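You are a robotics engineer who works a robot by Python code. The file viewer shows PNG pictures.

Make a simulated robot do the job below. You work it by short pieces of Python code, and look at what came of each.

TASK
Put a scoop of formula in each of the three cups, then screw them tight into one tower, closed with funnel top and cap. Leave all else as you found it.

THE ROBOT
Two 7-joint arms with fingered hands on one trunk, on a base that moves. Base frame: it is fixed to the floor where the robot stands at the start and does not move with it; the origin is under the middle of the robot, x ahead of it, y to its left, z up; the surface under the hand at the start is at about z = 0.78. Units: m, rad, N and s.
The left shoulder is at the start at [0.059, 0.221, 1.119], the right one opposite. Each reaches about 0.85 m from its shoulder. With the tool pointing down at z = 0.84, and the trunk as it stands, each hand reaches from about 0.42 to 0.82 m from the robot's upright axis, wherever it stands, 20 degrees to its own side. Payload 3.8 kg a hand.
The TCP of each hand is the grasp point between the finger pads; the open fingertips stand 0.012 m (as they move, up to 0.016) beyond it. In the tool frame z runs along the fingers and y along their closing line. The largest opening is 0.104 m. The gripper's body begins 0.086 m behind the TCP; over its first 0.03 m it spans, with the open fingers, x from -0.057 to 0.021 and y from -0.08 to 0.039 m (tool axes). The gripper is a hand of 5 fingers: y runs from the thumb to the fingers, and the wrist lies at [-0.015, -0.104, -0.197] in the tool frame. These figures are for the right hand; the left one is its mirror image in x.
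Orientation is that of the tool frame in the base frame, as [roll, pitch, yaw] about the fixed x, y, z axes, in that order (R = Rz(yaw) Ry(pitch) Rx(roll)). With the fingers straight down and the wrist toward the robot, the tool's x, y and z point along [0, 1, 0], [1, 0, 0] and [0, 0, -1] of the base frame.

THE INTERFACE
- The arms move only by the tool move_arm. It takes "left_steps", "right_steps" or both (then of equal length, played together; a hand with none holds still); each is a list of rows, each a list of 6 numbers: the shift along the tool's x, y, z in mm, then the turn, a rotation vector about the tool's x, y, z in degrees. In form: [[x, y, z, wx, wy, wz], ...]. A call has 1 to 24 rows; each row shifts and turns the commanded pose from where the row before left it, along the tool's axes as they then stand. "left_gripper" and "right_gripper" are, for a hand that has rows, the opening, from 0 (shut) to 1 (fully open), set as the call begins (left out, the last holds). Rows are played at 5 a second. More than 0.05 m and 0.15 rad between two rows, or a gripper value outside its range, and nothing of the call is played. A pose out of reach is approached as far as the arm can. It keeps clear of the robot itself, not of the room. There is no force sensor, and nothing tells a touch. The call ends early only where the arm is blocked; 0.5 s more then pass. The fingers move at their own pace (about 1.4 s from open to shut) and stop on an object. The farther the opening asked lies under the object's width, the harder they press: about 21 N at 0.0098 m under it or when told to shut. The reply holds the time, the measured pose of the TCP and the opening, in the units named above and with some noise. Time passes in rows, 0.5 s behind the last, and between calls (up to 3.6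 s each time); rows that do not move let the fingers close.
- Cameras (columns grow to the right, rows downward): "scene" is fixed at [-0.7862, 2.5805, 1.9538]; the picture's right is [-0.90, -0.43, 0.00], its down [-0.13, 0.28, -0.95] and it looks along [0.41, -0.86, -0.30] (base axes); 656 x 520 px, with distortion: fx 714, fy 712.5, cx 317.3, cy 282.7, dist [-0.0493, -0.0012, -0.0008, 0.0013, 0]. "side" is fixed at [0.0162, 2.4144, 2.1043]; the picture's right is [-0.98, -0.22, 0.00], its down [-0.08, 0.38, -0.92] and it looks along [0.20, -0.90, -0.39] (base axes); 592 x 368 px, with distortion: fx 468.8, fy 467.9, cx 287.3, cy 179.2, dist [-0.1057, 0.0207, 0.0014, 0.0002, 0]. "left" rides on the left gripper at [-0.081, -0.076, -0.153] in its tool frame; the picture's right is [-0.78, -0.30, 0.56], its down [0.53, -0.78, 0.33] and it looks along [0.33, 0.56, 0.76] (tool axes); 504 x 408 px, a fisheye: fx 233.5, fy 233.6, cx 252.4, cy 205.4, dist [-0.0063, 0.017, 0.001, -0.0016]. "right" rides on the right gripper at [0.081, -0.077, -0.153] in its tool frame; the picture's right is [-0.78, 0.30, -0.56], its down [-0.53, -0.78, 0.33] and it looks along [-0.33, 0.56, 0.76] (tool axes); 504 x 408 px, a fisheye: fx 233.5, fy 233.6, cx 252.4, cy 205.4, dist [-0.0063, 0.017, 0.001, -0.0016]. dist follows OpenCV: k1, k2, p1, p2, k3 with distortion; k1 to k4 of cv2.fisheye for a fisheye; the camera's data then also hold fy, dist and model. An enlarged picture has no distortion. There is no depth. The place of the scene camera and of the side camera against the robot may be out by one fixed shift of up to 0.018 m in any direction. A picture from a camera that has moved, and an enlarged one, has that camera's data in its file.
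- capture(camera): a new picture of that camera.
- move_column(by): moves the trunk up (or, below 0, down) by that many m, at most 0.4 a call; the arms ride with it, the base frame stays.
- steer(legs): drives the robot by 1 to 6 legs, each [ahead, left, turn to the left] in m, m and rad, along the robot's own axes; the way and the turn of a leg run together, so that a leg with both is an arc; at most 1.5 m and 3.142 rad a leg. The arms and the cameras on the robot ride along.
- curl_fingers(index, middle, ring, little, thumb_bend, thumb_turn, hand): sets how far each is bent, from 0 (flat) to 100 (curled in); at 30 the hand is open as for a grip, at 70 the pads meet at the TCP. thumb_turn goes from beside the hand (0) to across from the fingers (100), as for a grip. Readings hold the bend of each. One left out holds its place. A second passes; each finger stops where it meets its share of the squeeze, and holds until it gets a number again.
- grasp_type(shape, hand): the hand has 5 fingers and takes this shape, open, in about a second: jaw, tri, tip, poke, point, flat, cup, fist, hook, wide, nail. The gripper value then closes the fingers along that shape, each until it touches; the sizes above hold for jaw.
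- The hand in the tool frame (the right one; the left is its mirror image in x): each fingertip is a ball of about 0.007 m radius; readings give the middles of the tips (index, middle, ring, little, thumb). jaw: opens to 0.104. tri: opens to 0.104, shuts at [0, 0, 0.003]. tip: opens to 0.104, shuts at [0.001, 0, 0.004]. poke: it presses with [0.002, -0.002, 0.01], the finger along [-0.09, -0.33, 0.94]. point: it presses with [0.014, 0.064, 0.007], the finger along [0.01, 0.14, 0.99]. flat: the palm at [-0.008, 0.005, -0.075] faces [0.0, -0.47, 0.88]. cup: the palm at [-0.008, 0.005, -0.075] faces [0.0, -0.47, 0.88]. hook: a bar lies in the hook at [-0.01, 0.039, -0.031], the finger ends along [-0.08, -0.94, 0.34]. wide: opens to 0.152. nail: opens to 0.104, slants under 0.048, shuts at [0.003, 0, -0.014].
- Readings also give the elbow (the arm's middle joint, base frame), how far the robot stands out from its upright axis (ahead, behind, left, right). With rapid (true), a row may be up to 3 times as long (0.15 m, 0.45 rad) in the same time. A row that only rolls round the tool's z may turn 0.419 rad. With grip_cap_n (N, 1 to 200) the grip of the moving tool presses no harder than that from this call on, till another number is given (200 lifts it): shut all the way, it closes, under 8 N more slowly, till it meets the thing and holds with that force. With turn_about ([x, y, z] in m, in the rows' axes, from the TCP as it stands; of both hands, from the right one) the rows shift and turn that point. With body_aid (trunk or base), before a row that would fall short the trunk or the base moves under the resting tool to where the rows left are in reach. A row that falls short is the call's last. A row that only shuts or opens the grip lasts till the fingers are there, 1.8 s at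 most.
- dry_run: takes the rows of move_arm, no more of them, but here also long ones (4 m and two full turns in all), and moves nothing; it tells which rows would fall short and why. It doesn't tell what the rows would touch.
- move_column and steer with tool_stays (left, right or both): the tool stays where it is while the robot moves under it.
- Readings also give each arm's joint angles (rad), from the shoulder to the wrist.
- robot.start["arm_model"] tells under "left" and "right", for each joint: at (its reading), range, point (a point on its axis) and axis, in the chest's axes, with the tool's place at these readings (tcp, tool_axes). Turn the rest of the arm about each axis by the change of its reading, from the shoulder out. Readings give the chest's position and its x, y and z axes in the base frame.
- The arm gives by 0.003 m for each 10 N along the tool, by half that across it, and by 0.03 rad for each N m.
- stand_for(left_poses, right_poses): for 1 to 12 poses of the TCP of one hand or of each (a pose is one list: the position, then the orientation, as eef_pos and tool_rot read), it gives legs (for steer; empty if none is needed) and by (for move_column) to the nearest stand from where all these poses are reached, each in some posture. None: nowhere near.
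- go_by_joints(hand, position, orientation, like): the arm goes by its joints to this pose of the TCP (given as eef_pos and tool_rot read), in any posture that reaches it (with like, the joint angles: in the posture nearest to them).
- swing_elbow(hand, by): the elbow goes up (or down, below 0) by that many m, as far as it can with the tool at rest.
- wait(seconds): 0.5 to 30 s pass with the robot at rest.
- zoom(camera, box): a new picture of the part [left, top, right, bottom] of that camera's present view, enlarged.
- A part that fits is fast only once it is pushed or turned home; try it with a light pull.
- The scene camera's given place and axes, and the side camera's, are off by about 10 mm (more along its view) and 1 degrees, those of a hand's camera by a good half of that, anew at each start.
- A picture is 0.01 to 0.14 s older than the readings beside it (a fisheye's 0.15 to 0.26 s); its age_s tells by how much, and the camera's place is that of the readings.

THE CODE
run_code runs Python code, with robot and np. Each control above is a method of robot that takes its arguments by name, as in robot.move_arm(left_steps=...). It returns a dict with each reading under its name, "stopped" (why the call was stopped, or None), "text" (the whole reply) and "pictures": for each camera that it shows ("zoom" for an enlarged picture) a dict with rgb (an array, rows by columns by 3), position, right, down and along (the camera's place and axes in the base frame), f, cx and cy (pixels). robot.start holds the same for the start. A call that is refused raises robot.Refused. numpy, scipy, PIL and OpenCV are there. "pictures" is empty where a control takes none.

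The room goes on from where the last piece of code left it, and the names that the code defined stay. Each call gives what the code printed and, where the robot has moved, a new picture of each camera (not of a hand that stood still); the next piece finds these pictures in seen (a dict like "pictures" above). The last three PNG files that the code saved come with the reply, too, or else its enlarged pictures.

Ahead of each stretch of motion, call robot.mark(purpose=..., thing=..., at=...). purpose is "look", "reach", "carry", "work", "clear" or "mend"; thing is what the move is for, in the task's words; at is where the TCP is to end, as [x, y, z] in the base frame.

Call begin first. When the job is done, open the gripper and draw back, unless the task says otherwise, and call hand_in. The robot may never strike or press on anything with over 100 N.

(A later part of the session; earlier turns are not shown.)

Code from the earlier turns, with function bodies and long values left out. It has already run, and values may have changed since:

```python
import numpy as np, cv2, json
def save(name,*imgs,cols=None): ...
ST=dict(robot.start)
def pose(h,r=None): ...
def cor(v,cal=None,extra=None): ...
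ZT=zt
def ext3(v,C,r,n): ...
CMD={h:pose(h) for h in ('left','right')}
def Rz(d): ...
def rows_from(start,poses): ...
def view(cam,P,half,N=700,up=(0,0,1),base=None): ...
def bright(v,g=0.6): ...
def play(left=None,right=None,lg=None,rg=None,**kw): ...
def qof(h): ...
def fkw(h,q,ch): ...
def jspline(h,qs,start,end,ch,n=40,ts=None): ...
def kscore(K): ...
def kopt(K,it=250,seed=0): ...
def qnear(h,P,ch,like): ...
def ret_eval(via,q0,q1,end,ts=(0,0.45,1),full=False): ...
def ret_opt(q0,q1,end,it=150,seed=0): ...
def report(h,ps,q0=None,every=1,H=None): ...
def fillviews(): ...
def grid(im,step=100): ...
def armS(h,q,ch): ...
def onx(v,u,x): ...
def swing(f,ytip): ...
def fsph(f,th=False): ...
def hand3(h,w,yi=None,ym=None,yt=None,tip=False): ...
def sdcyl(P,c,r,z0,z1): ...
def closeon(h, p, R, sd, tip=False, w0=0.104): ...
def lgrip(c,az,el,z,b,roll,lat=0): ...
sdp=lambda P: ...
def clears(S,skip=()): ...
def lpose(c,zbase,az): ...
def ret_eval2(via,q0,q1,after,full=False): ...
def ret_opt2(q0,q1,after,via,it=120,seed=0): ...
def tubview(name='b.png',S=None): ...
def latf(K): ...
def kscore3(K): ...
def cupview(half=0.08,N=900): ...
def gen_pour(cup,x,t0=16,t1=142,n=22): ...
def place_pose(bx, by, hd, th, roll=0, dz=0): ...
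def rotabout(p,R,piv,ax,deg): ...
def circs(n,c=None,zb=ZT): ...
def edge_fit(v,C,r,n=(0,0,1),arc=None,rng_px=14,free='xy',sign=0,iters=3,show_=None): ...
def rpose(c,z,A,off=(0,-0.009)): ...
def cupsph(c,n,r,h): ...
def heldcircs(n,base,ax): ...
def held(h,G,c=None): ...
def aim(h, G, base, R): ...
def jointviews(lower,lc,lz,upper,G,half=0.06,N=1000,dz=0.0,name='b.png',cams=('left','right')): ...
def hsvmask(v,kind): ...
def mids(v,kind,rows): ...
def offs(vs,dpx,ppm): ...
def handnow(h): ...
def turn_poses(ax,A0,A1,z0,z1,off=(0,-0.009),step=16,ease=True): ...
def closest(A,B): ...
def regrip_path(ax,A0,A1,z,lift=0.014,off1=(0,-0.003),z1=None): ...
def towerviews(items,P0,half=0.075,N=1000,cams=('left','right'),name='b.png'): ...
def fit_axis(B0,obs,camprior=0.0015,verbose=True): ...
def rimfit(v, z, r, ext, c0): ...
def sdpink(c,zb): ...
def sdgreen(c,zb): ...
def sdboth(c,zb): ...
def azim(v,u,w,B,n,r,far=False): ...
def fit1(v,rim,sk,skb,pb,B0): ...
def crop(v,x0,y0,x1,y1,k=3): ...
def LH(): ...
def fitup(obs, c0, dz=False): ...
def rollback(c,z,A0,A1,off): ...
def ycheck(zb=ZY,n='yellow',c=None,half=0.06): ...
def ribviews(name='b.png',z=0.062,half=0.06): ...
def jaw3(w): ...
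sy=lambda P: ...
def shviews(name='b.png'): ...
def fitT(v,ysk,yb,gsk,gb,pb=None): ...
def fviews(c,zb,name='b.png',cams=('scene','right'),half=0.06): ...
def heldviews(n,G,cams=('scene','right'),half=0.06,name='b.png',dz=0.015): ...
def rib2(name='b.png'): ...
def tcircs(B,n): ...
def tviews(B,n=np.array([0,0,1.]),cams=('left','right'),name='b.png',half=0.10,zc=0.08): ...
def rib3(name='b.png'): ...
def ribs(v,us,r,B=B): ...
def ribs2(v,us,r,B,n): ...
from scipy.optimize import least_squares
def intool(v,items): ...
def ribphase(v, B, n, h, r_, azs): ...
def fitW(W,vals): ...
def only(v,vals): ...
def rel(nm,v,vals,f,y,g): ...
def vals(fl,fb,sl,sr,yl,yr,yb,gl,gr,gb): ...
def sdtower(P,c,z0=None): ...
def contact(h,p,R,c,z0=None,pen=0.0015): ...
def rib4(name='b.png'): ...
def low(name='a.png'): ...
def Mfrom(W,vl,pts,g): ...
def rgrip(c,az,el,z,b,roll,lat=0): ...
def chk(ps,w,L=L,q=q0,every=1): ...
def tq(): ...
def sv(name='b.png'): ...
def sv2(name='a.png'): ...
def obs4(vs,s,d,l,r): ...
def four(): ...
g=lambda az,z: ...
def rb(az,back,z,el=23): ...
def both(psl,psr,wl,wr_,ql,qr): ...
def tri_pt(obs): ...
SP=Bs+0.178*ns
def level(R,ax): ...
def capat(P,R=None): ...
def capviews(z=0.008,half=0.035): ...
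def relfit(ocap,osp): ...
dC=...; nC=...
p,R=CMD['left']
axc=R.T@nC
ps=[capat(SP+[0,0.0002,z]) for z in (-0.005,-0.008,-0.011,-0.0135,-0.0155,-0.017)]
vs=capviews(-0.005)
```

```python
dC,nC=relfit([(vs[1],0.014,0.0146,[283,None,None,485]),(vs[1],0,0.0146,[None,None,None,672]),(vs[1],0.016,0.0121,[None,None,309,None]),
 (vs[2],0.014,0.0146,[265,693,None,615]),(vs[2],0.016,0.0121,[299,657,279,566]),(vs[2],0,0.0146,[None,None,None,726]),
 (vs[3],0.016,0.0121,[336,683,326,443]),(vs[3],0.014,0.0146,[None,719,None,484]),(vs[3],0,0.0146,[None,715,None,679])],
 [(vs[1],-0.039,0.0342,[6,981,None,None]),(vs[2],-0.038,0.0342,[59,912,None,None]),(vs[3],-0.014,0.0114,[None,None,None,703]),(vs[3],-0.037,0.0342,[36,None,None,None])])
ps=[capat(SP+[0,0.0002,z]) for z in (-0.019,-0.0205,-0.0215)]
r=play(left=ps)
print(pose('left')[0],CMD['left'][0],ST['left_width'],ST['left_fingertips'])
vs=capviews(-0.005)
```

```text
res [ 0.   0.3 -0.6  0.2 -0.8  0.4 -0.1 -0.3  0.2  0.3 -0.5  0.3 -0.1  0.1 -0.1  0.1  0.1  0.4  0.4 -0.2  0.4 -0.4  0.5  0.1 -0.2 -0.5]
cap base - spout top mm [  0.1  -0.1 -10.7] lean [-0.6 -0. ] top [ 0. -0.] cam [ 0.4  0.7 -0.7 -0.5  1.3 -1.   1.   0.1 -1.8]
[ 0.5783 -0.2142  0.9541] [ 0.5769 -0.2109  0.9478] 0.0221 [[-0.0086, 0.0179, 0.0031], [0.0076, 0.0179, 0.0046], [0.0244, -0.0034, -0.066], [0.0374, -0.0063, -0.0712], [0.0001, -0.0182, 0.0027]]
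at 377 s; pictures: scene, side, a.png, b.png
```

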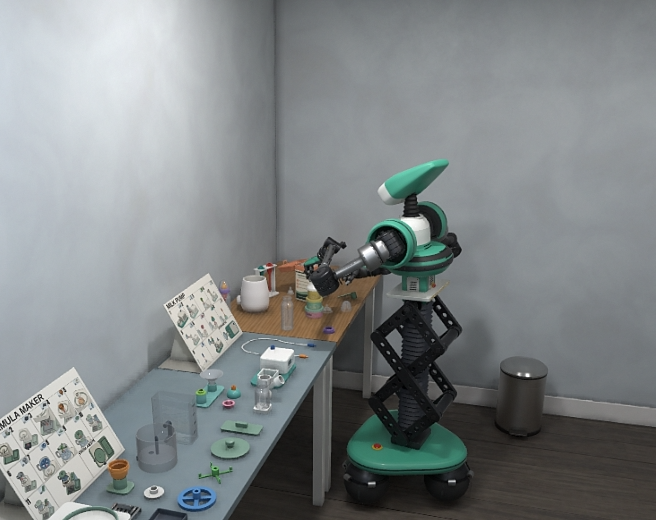

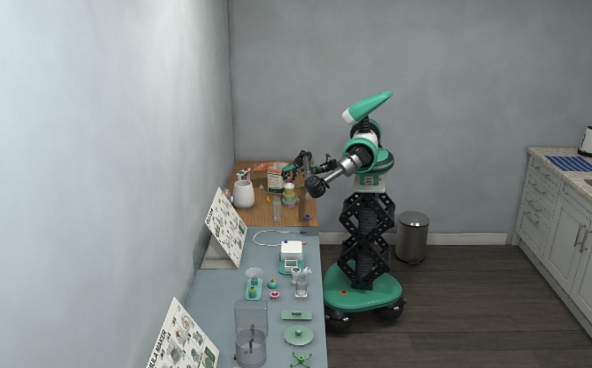

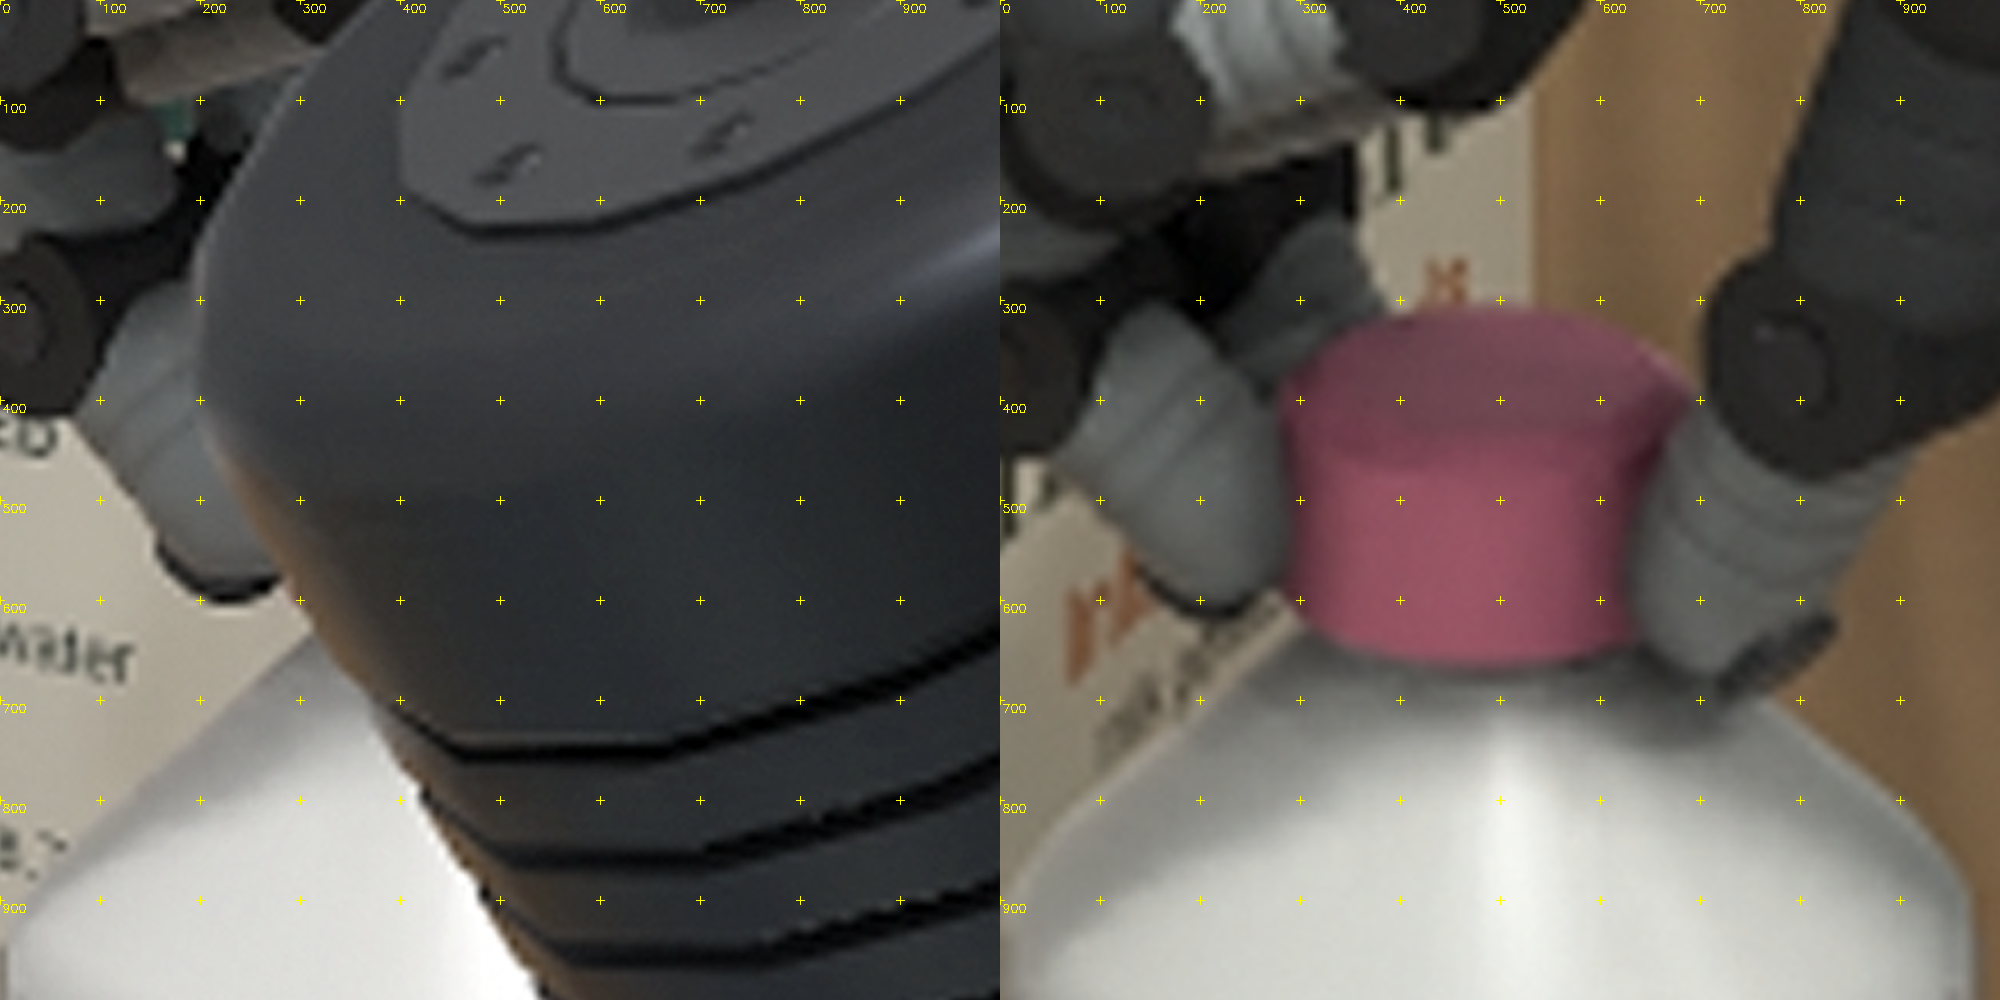

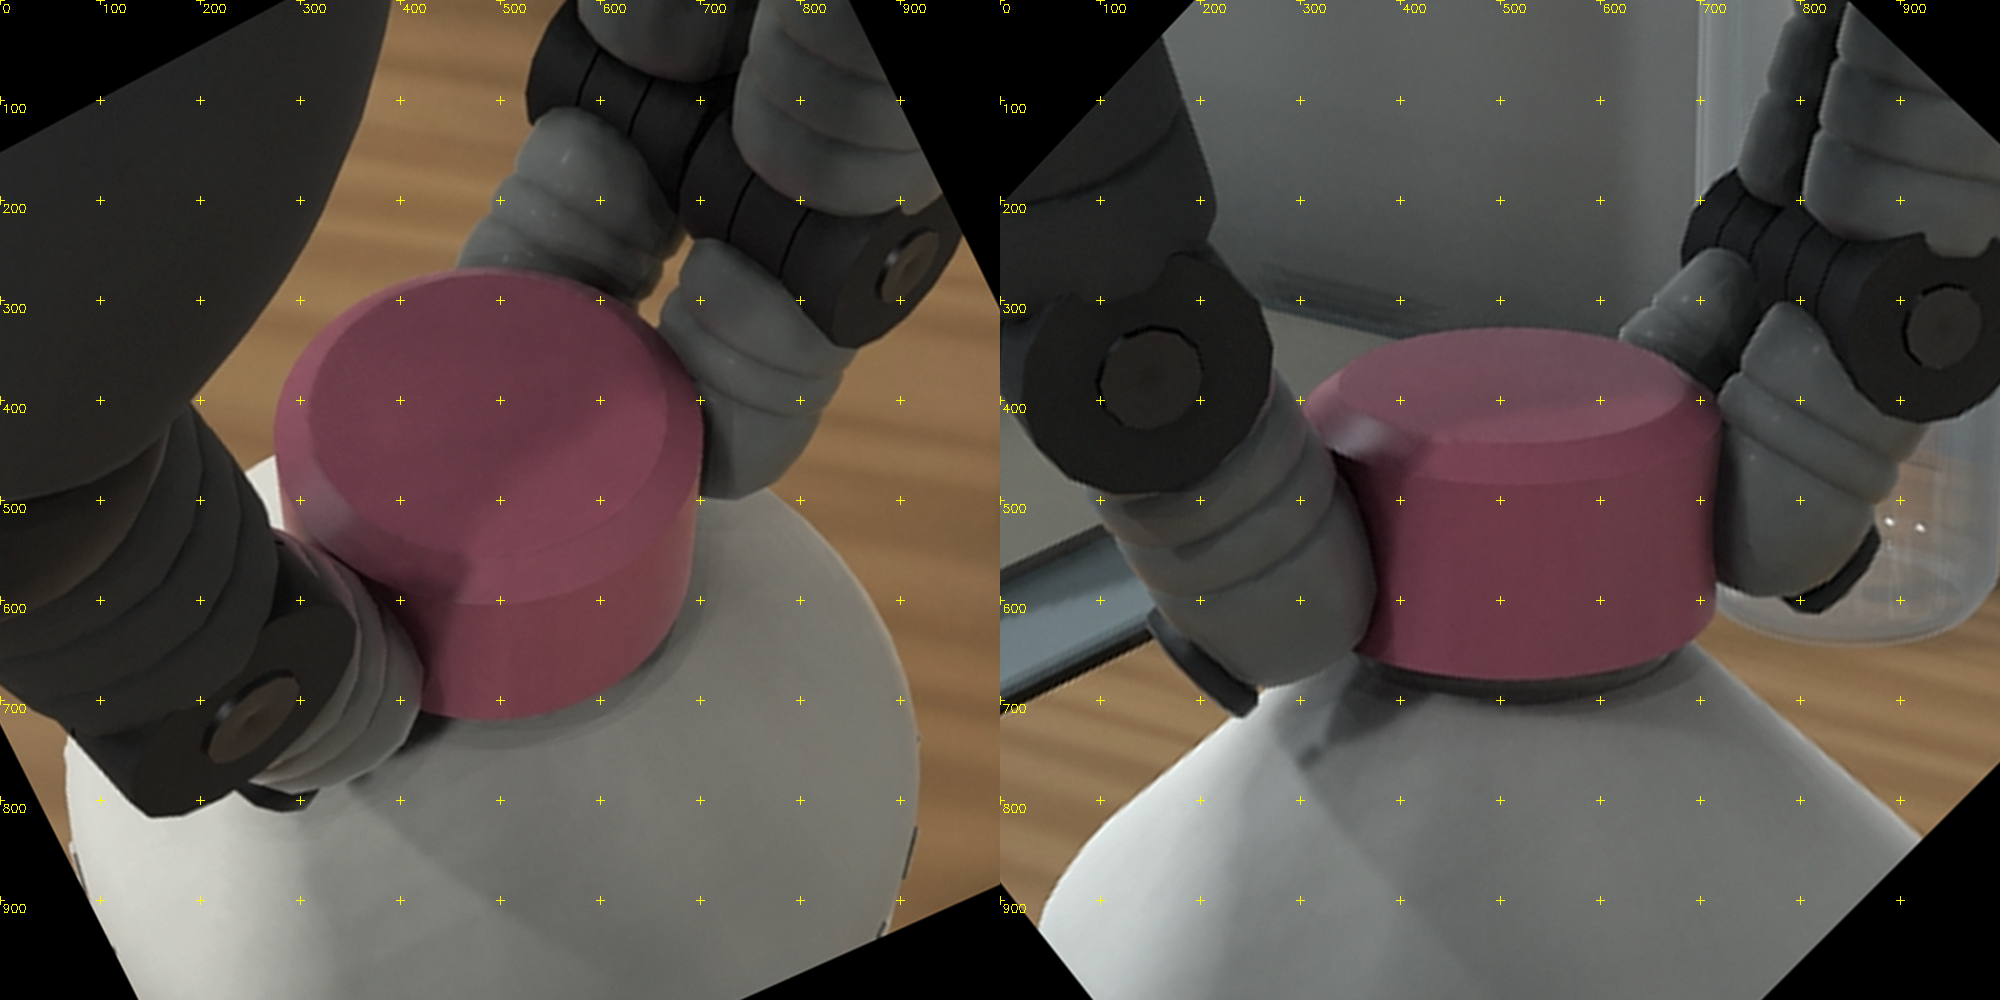

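```python
p,R=CMD['left']
vb0=[view(c,np.r_[SP[:2],ZT+0.02],0.06,N=1000) for c in ('side',)]
r=play(left=[(np.array([p[0],p[1]-0.0003,z]),R) for z in (0.952,0.956,0.9585,0.960)])
print(pose('left')[0],CMD['left'][0],ST['left_width'])
vs=[view(c,SP+[0,0,-0.005],0.035,N=1000) for c in ('side','right')]
save('a.png',*[grid(bright(v,0.9)['rgb'].copy()) for v in vs])
vb1=[view(c,np.r_[SP[:2],ZT+0.02],0.06,N=1000) for c in ('side',)]
save('b.png',*[grid(bright(v,0.9)['rgb'].copy()) for v in vb0+vb1])
```

```text
[ 0.5756 -0.2132  0.959 ] [ 0.5769 -0.2112  0.96  ] 0.0214
at 379 s; pictures: scene, left, side, a.png, b.png
```

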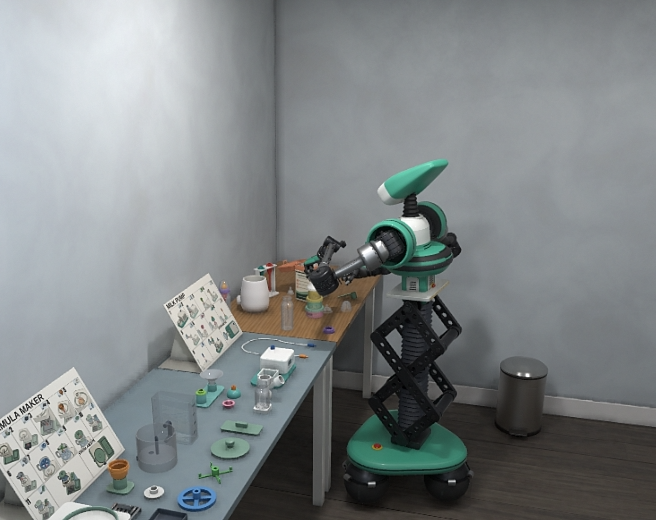

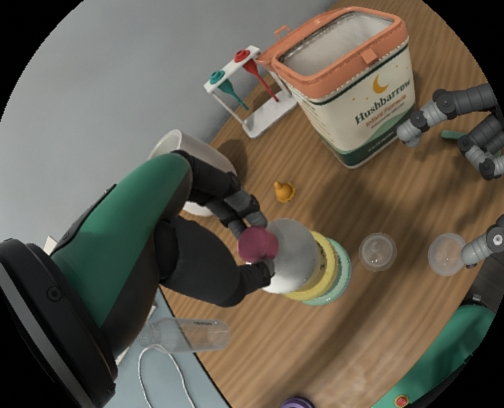

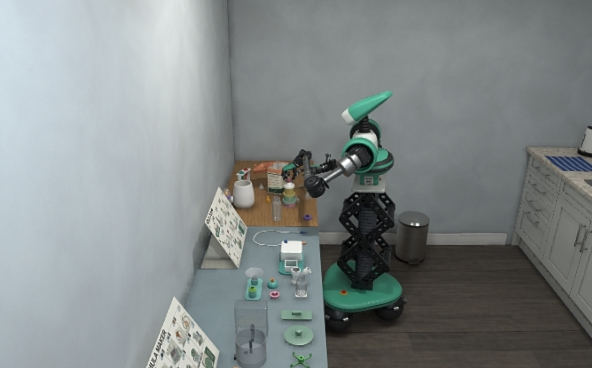

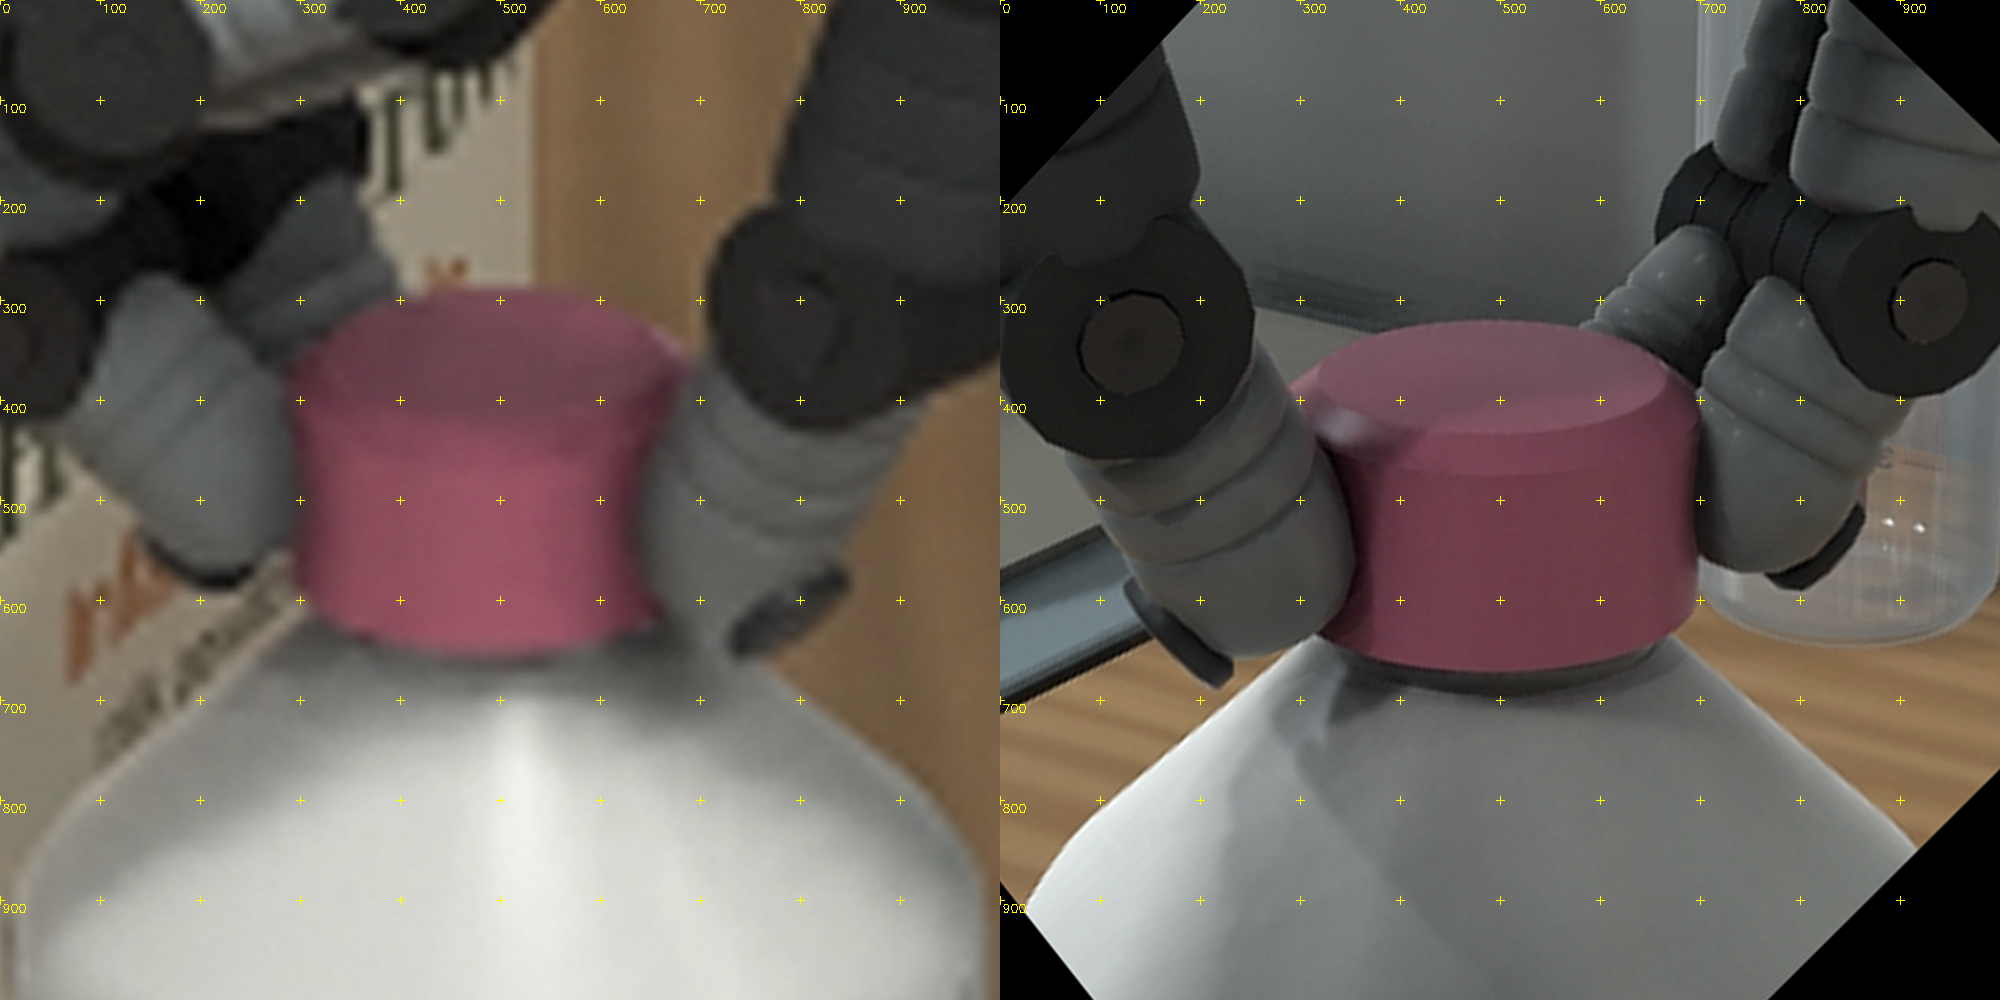

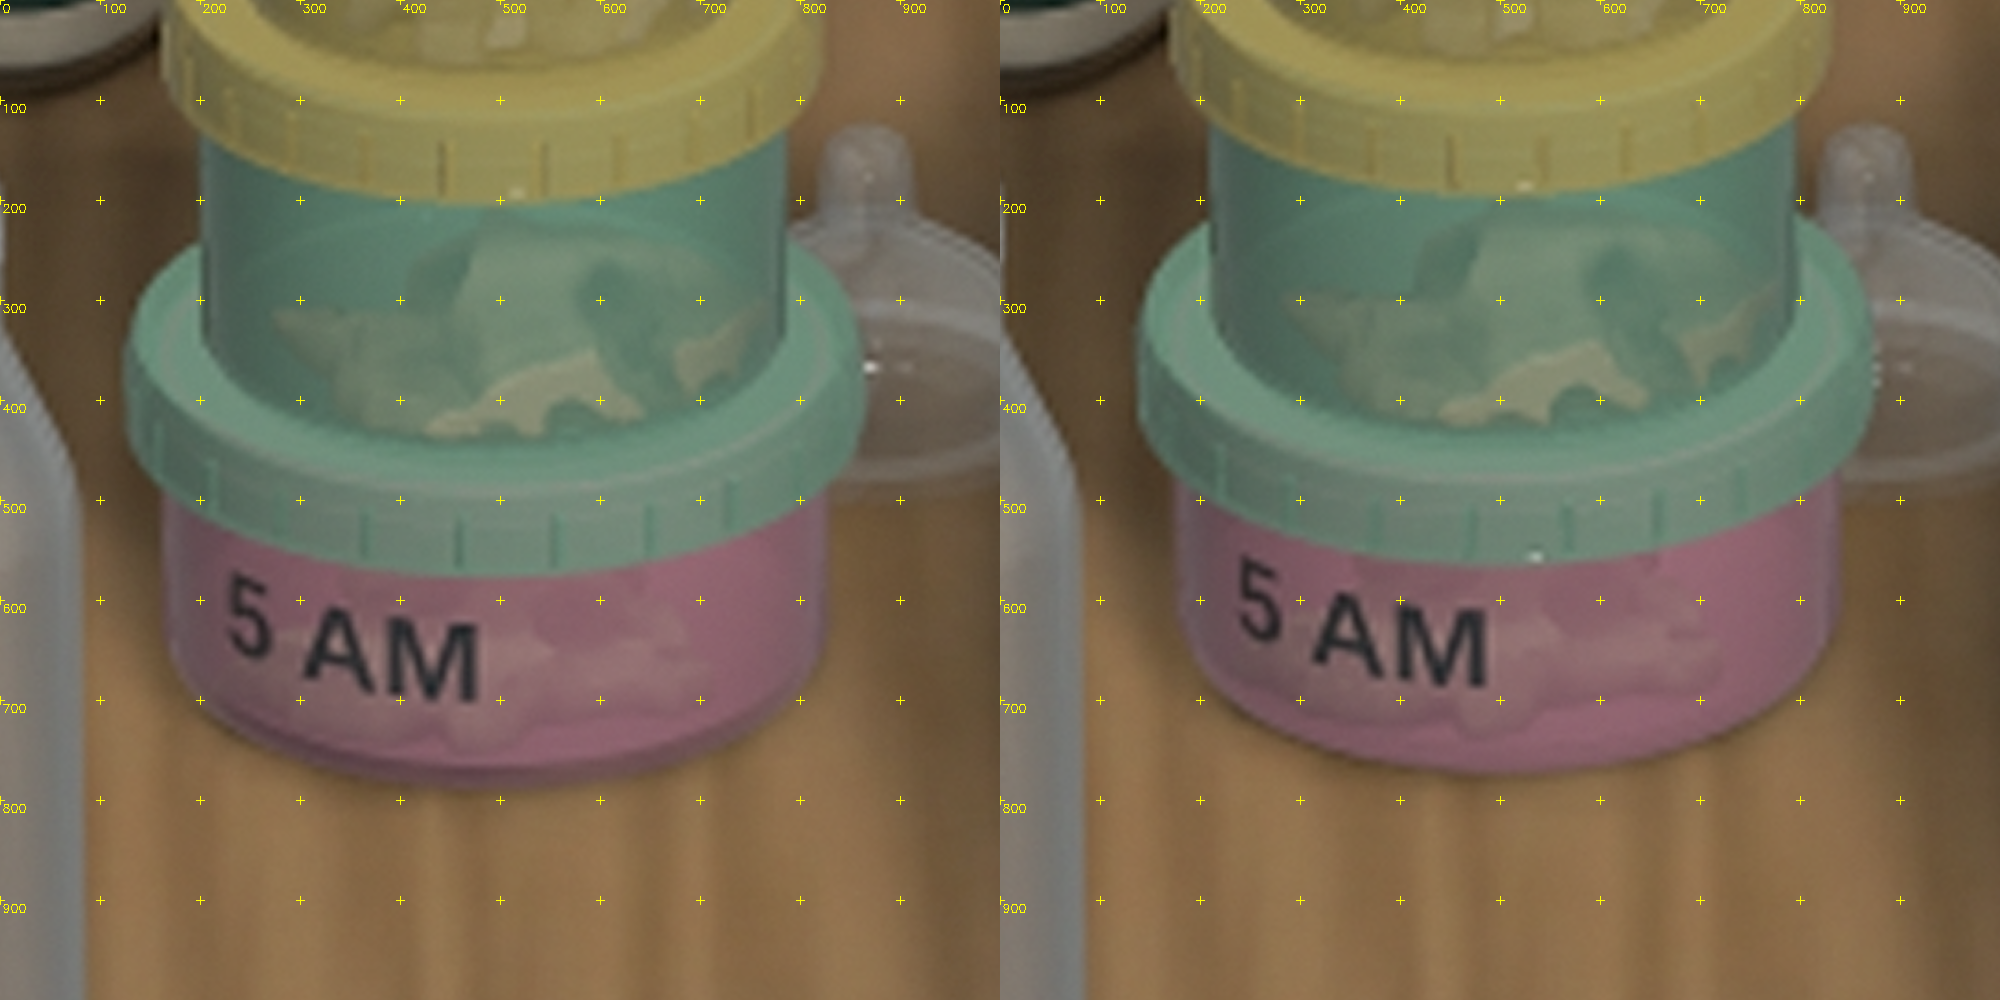

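```python
p,R=CMD['left']; ax0=np.array([SP[0],SP[1]+0.0018,0])
def tw(a,z):
    q=ax0+Rz(a)@(np.array([p[0],p[1]+0.0002,0])-ax0); q[2]=z; return q,Rz(a)@R
ps=[tw(0,0.9575),tw(0,0.955),tw(-1.5,0.9535),tw(-6,0.9535),tw(-12,0.9535),tw(-17,0.9535),tw(-20,0.9535)]
print(robot.dry_run(left_steps=rows_from(CMD['left'],ps))['text'][:60])
r=play(left=ps)
print(pose('left')[0],CMD['left'][0],ST['left_width'],tq())
vs=[view(c,SP+[0,0,-0.005],0.035,N=1000) for c in ('side','right')]
save('a.png',*[grid(bright(v,0.9)['rgb'].copy()) for v in vs])
vb1=[view(c,np.r_[SP[:2],ZT+0.02],0.06,N=1000) for c in ('side',)]
save('b.png',*[grid(bright(v,0.9)['rgb'].copy()) for v in vb0+vb1])
```

```text
every row is in reach
left fingertips at the last pose, as n
[ 0.5769 -0.2134  0.9564] [ 0.5776 -0.2103  0.9535] 0.0218 [-0.21, 0.37]
at 380 s; pictures: scene, left, side, a.png, b.png
```

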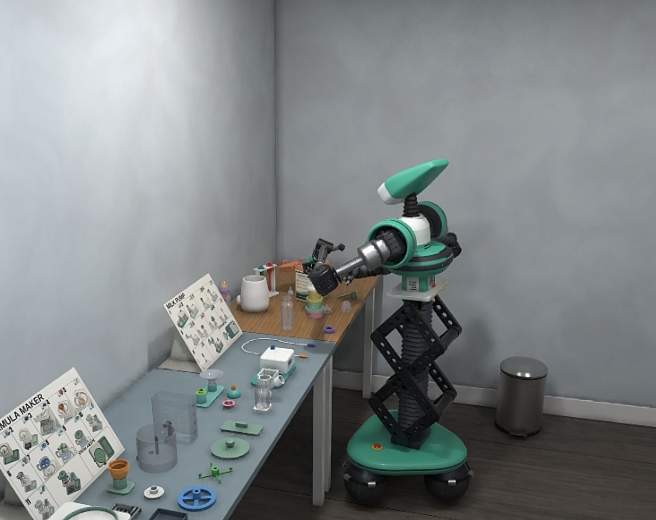

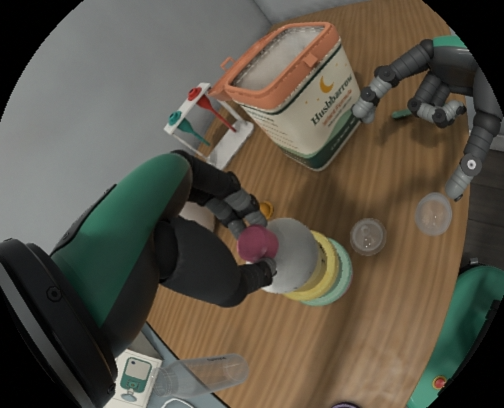

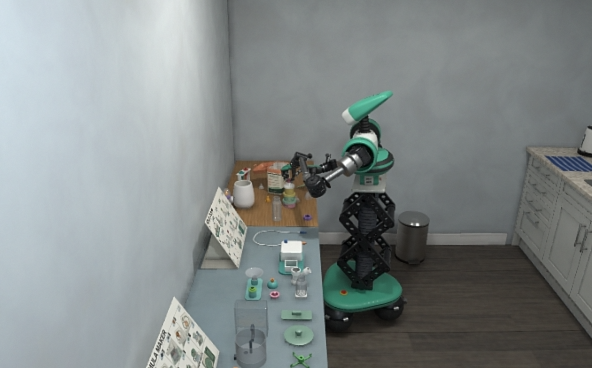

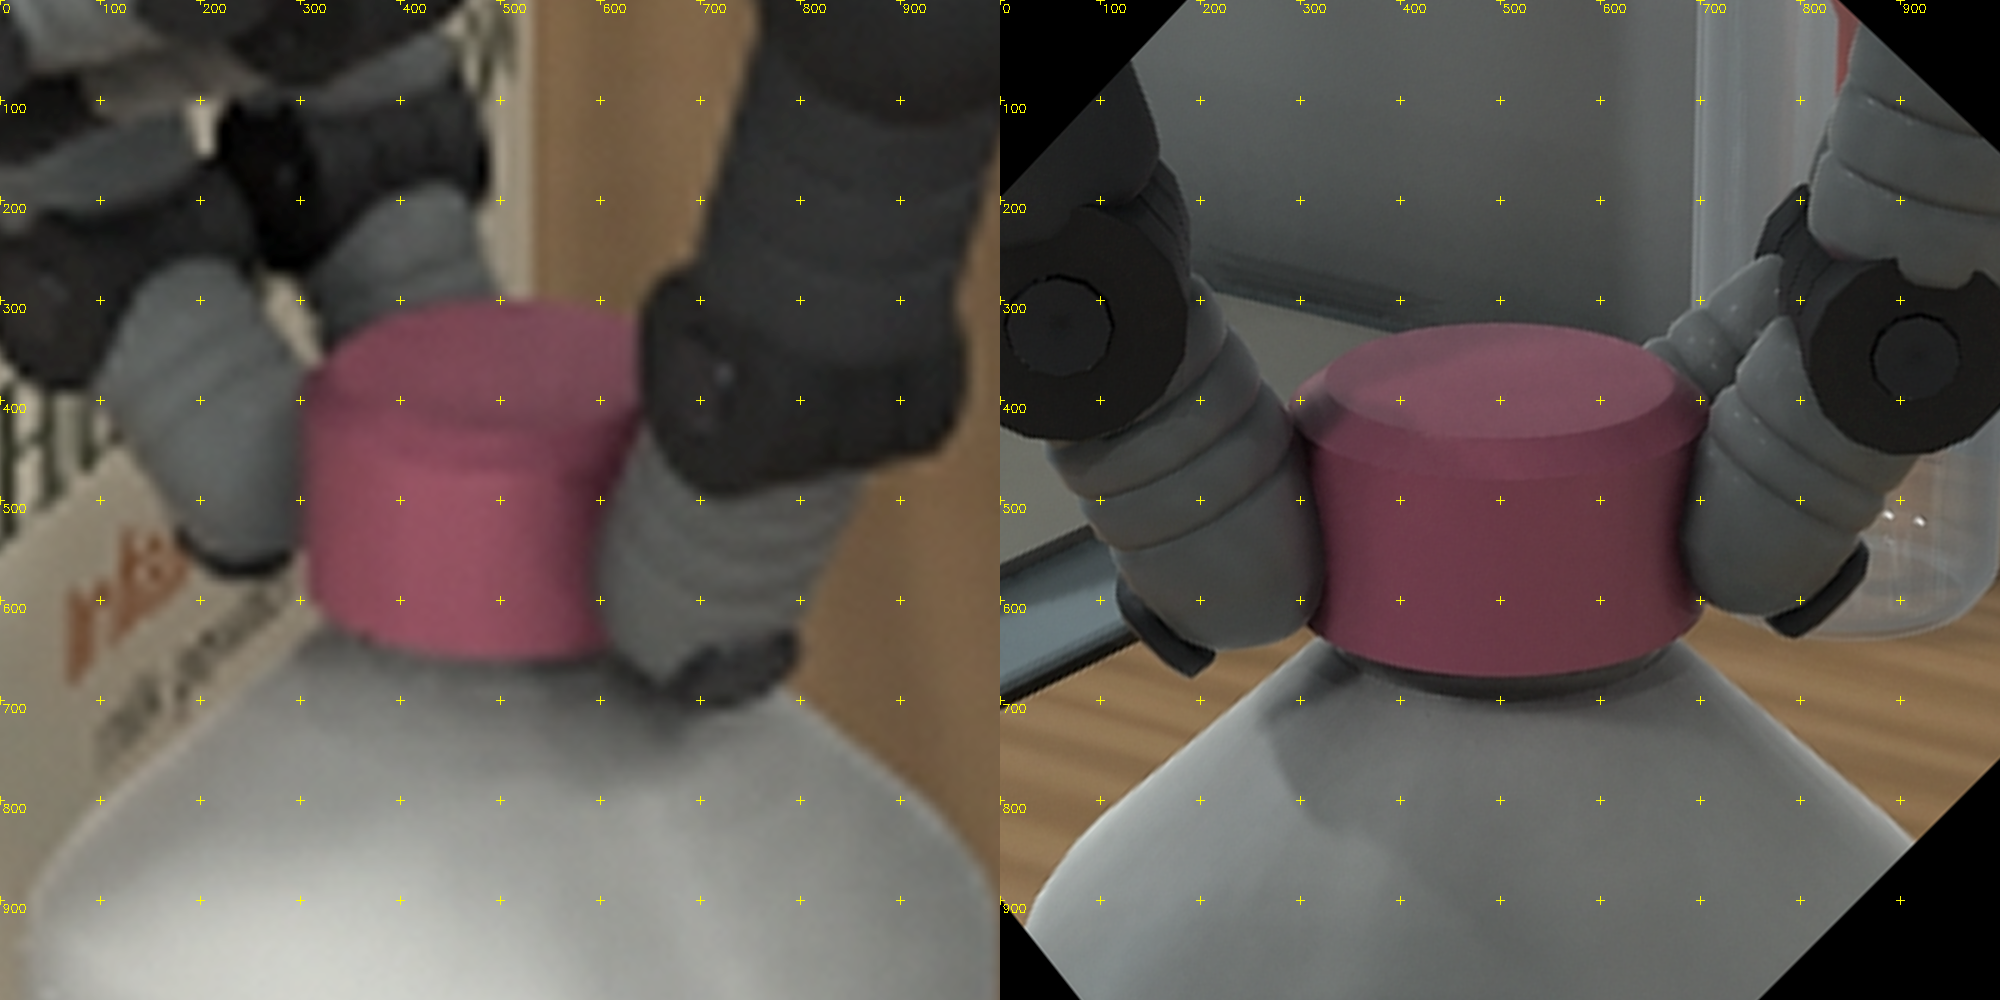

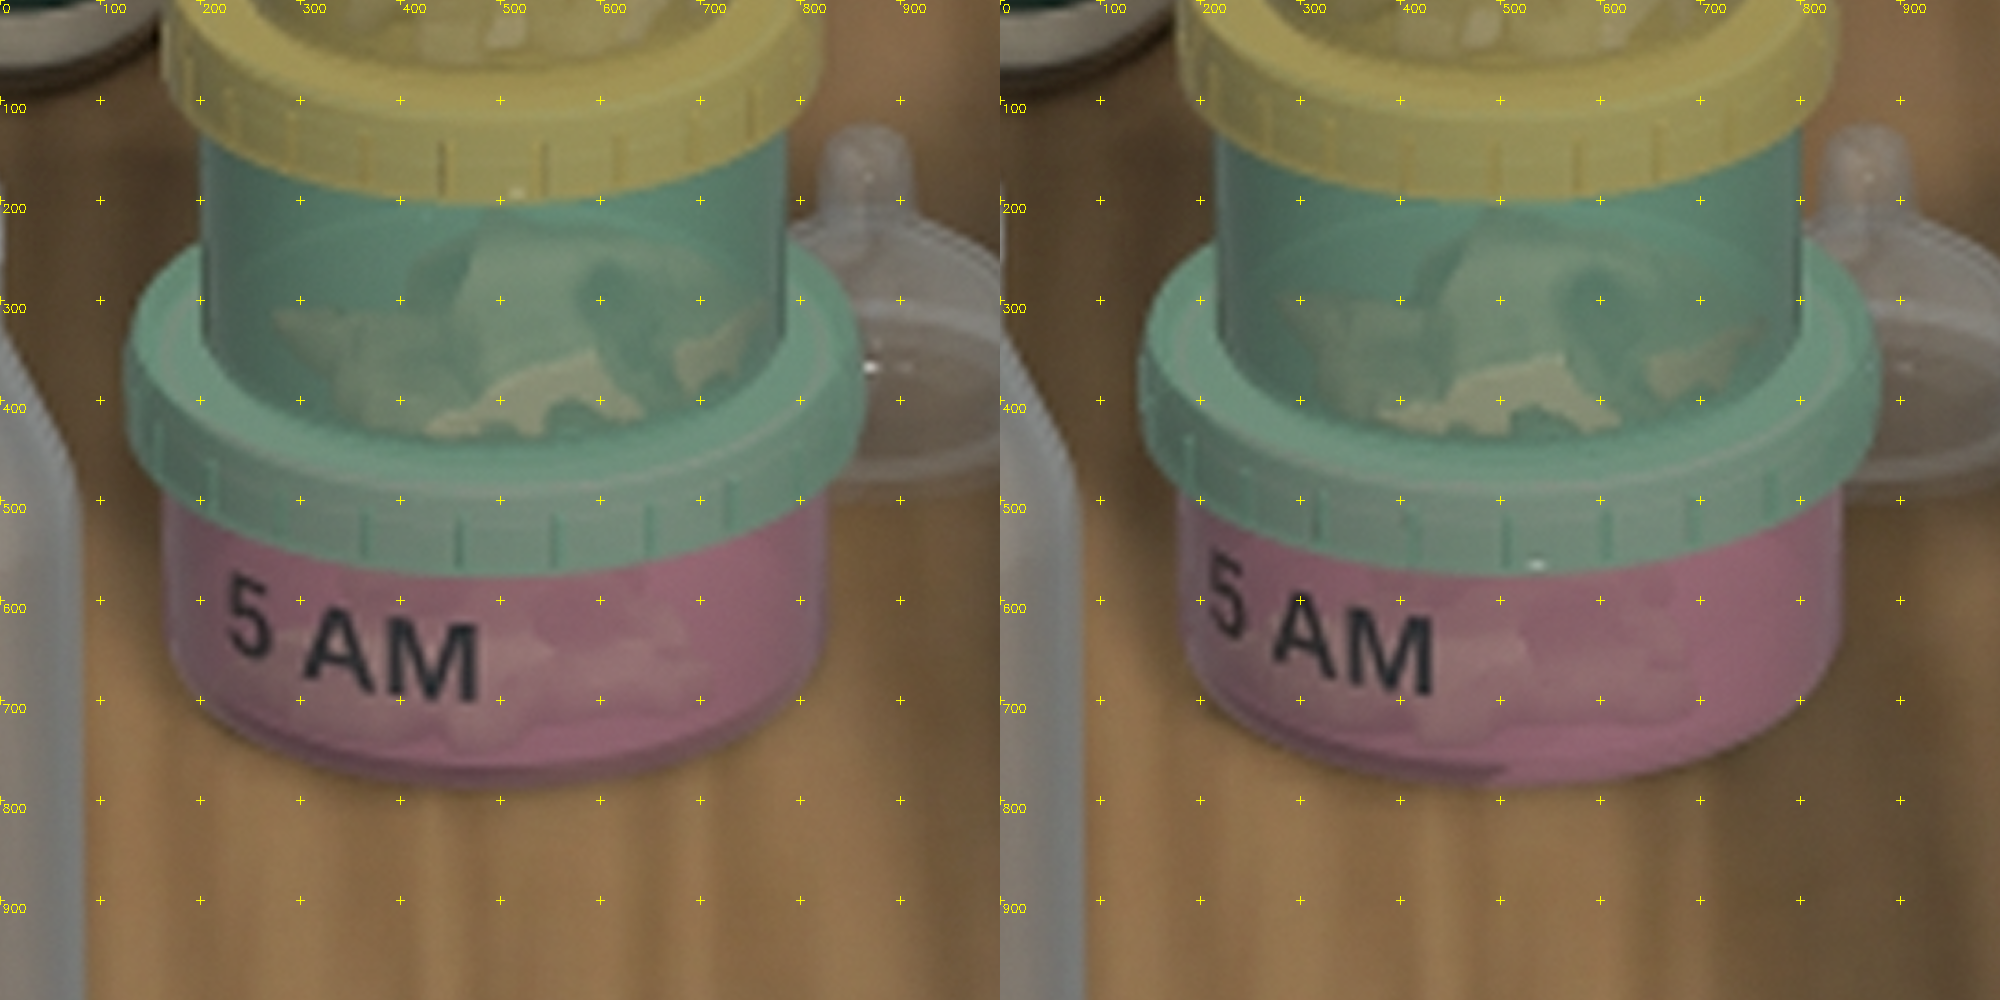

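```python
print(ST['left_fingertips'])
T0=np.array([[-0.0086,0.0179],[0.0076,0.0179],[0.0001,-0.0182]]); T1=np.array(ST['left_fingertips'])[[0,1,4],:2]
a0=T0-T0.mean(0); a1=T1-T1.mean(0)
print('finger turn deg',np.degrees(np.arctan2((a0[:,0]*a1[:,1]-a0[:,1]*a1[:,0]).sum(),(a0*a1).sum())))
v=view('left',SP+[0,0,0.0],0.022,N=1000); w=view('right',SP+[0,0,-0.003],0.02,N=1000)
def enh(im):
    g=im.astype(float).mean(2); import scipy.ndimage as ni
    h=ni.gaussian_filter(g,2)-ni.gaussian_filter(g,25); return np.clip(128+h*25,0,255).astype(np.uint8)[...,None].repeat(3,2)
save('a.png',enh(v['rgb']),enh(w['rgb']))
```

```text
[[-0.0091, 0.0178, 0.0026], [0.009, 0.0171, 0.0044], [0.0244, -0.0034, -0.066], [0.0374, -0.0063, -0.0712], [-0.0015, -0.0183, 0.0029]]
finger turn deg -3.1205067285116113
at 380 s; pictures: a.png
```

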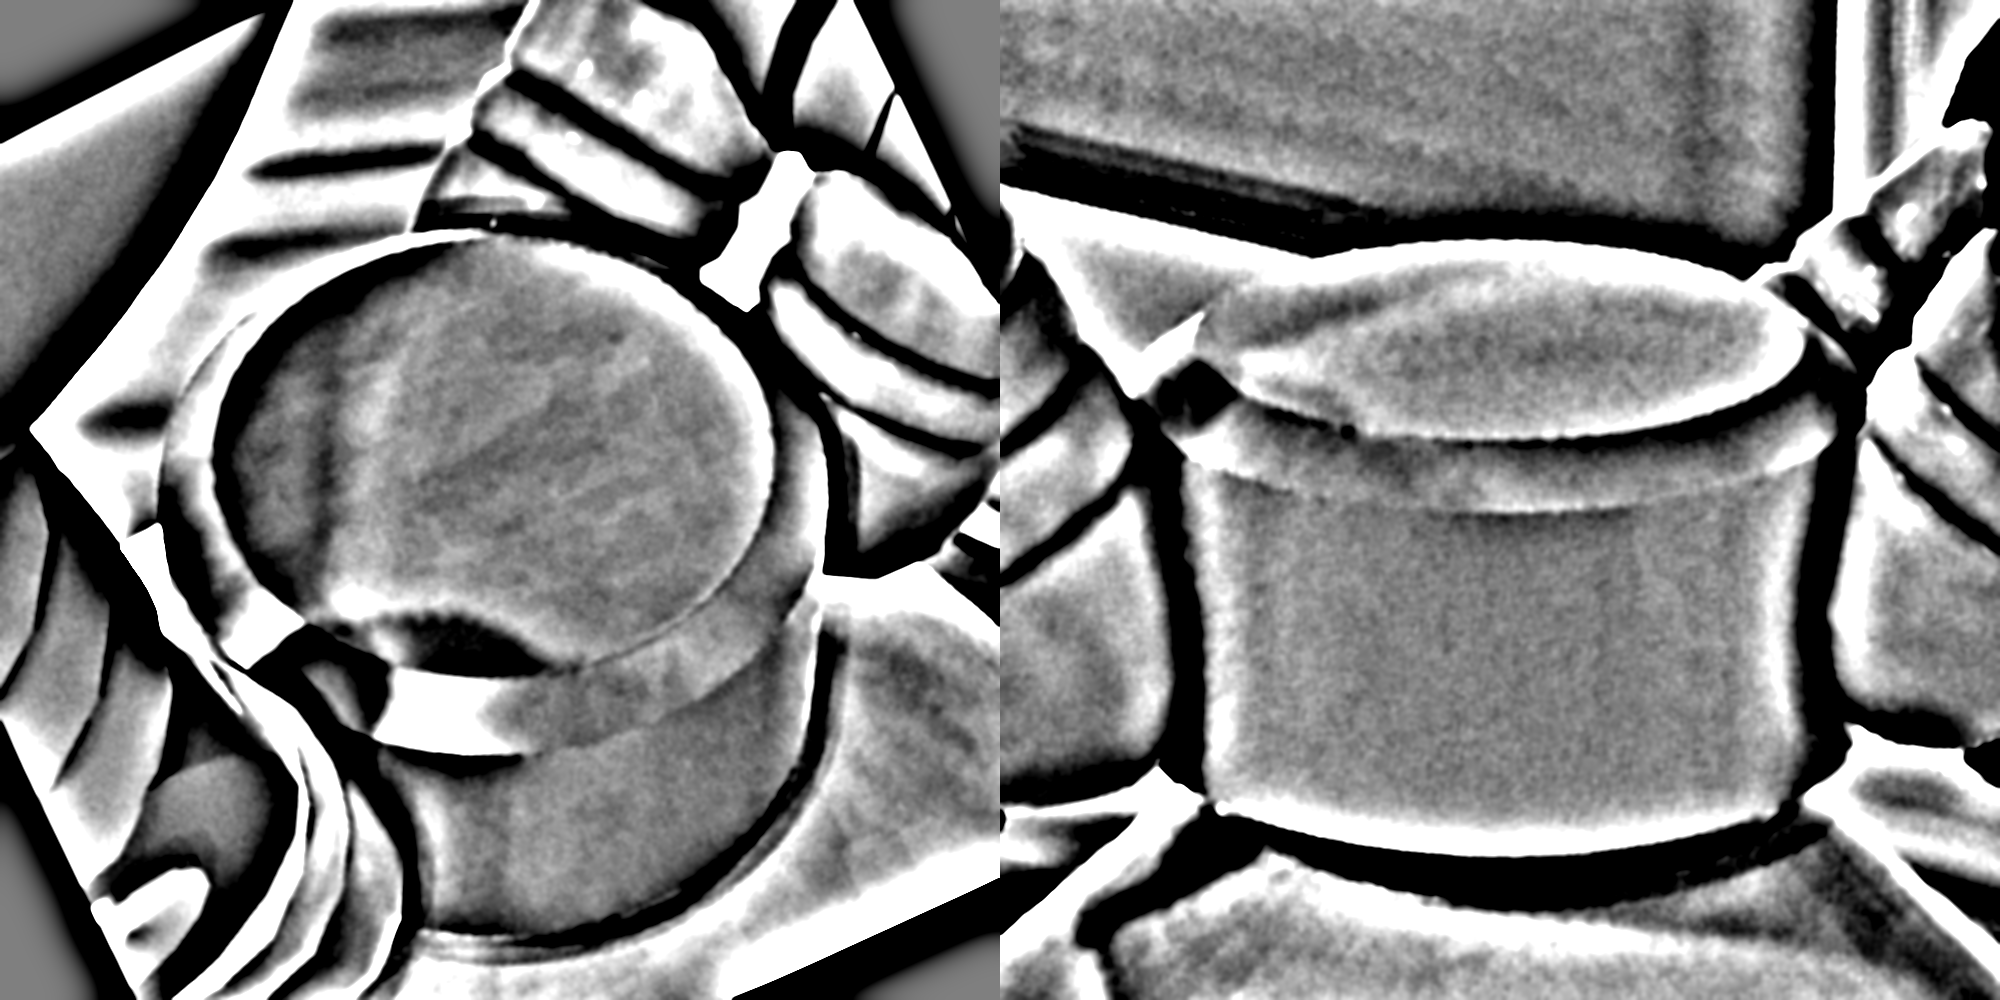

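```python
ax0=np.array([SP[0]-0.0007,SP[1]+0.0018,0]); p=p+np.array([-0.0007,0,0])
ps=[tw(-20,0.951),tw(-23,0.9505),tw(-29,0.9505),tw(-35,0.9505),tw(-40,0.9505),tw(-42,0.9505)]
d=robot.dry_run(left_steps=rows_from(CMD['left'],ps))['text']; print(d[:60])
ol,orr=both(ps[-1:],[CMD['right']],0.025,0.09,qof('left'),qof('right'))
vb0=vb1
if d.startswith('every'):
    r=play(left=ps)
print(pose('left')[0],CMD['left'][0],ST['left_width'],tq(),ST['left_fingertips'])
vs=[view(c,SP+[0,0,-0.005],0.035,N=1000) for c in ('side','right')]
save('a.png',*[grid(bright(v,0.9)['rgb'].copy()) for v in vs])
vb1=[view(c,np.r_[SP[:2],ZT+0.02],0.06,N=1000) for c in ('side',)]
save('b.png',*[grid(bright(v,0.9)['rgb'].copy()) for v in vb0+vb1])
```

```text
every row is in reach
left fingertips at the last pose, as n
0 L [ 0.578 -0.21   0.95 ] -1 [('tub', 115), ('teat1', 123)] ('bottle', 183) 0.63 | R 106 ('tub', 79) ('teat2', 181) 0.25 | LR 107
[ 0.5787 -0.2127  0.9547] [ 0.5778 -0.2098  0.9505] 0.0228 [-0.24, 0.37] [[-0.0079, 0.0177, 0.0035], [0.0091, 0.0178, 0.0037], [0.0244, -0.0034, -0.066], [0.0374, -0.0063, -0.0712], [-0.0002, -0.0167, 0.0017]]
at 382 s; pictures: scene, left, side, a.png, b.png
```

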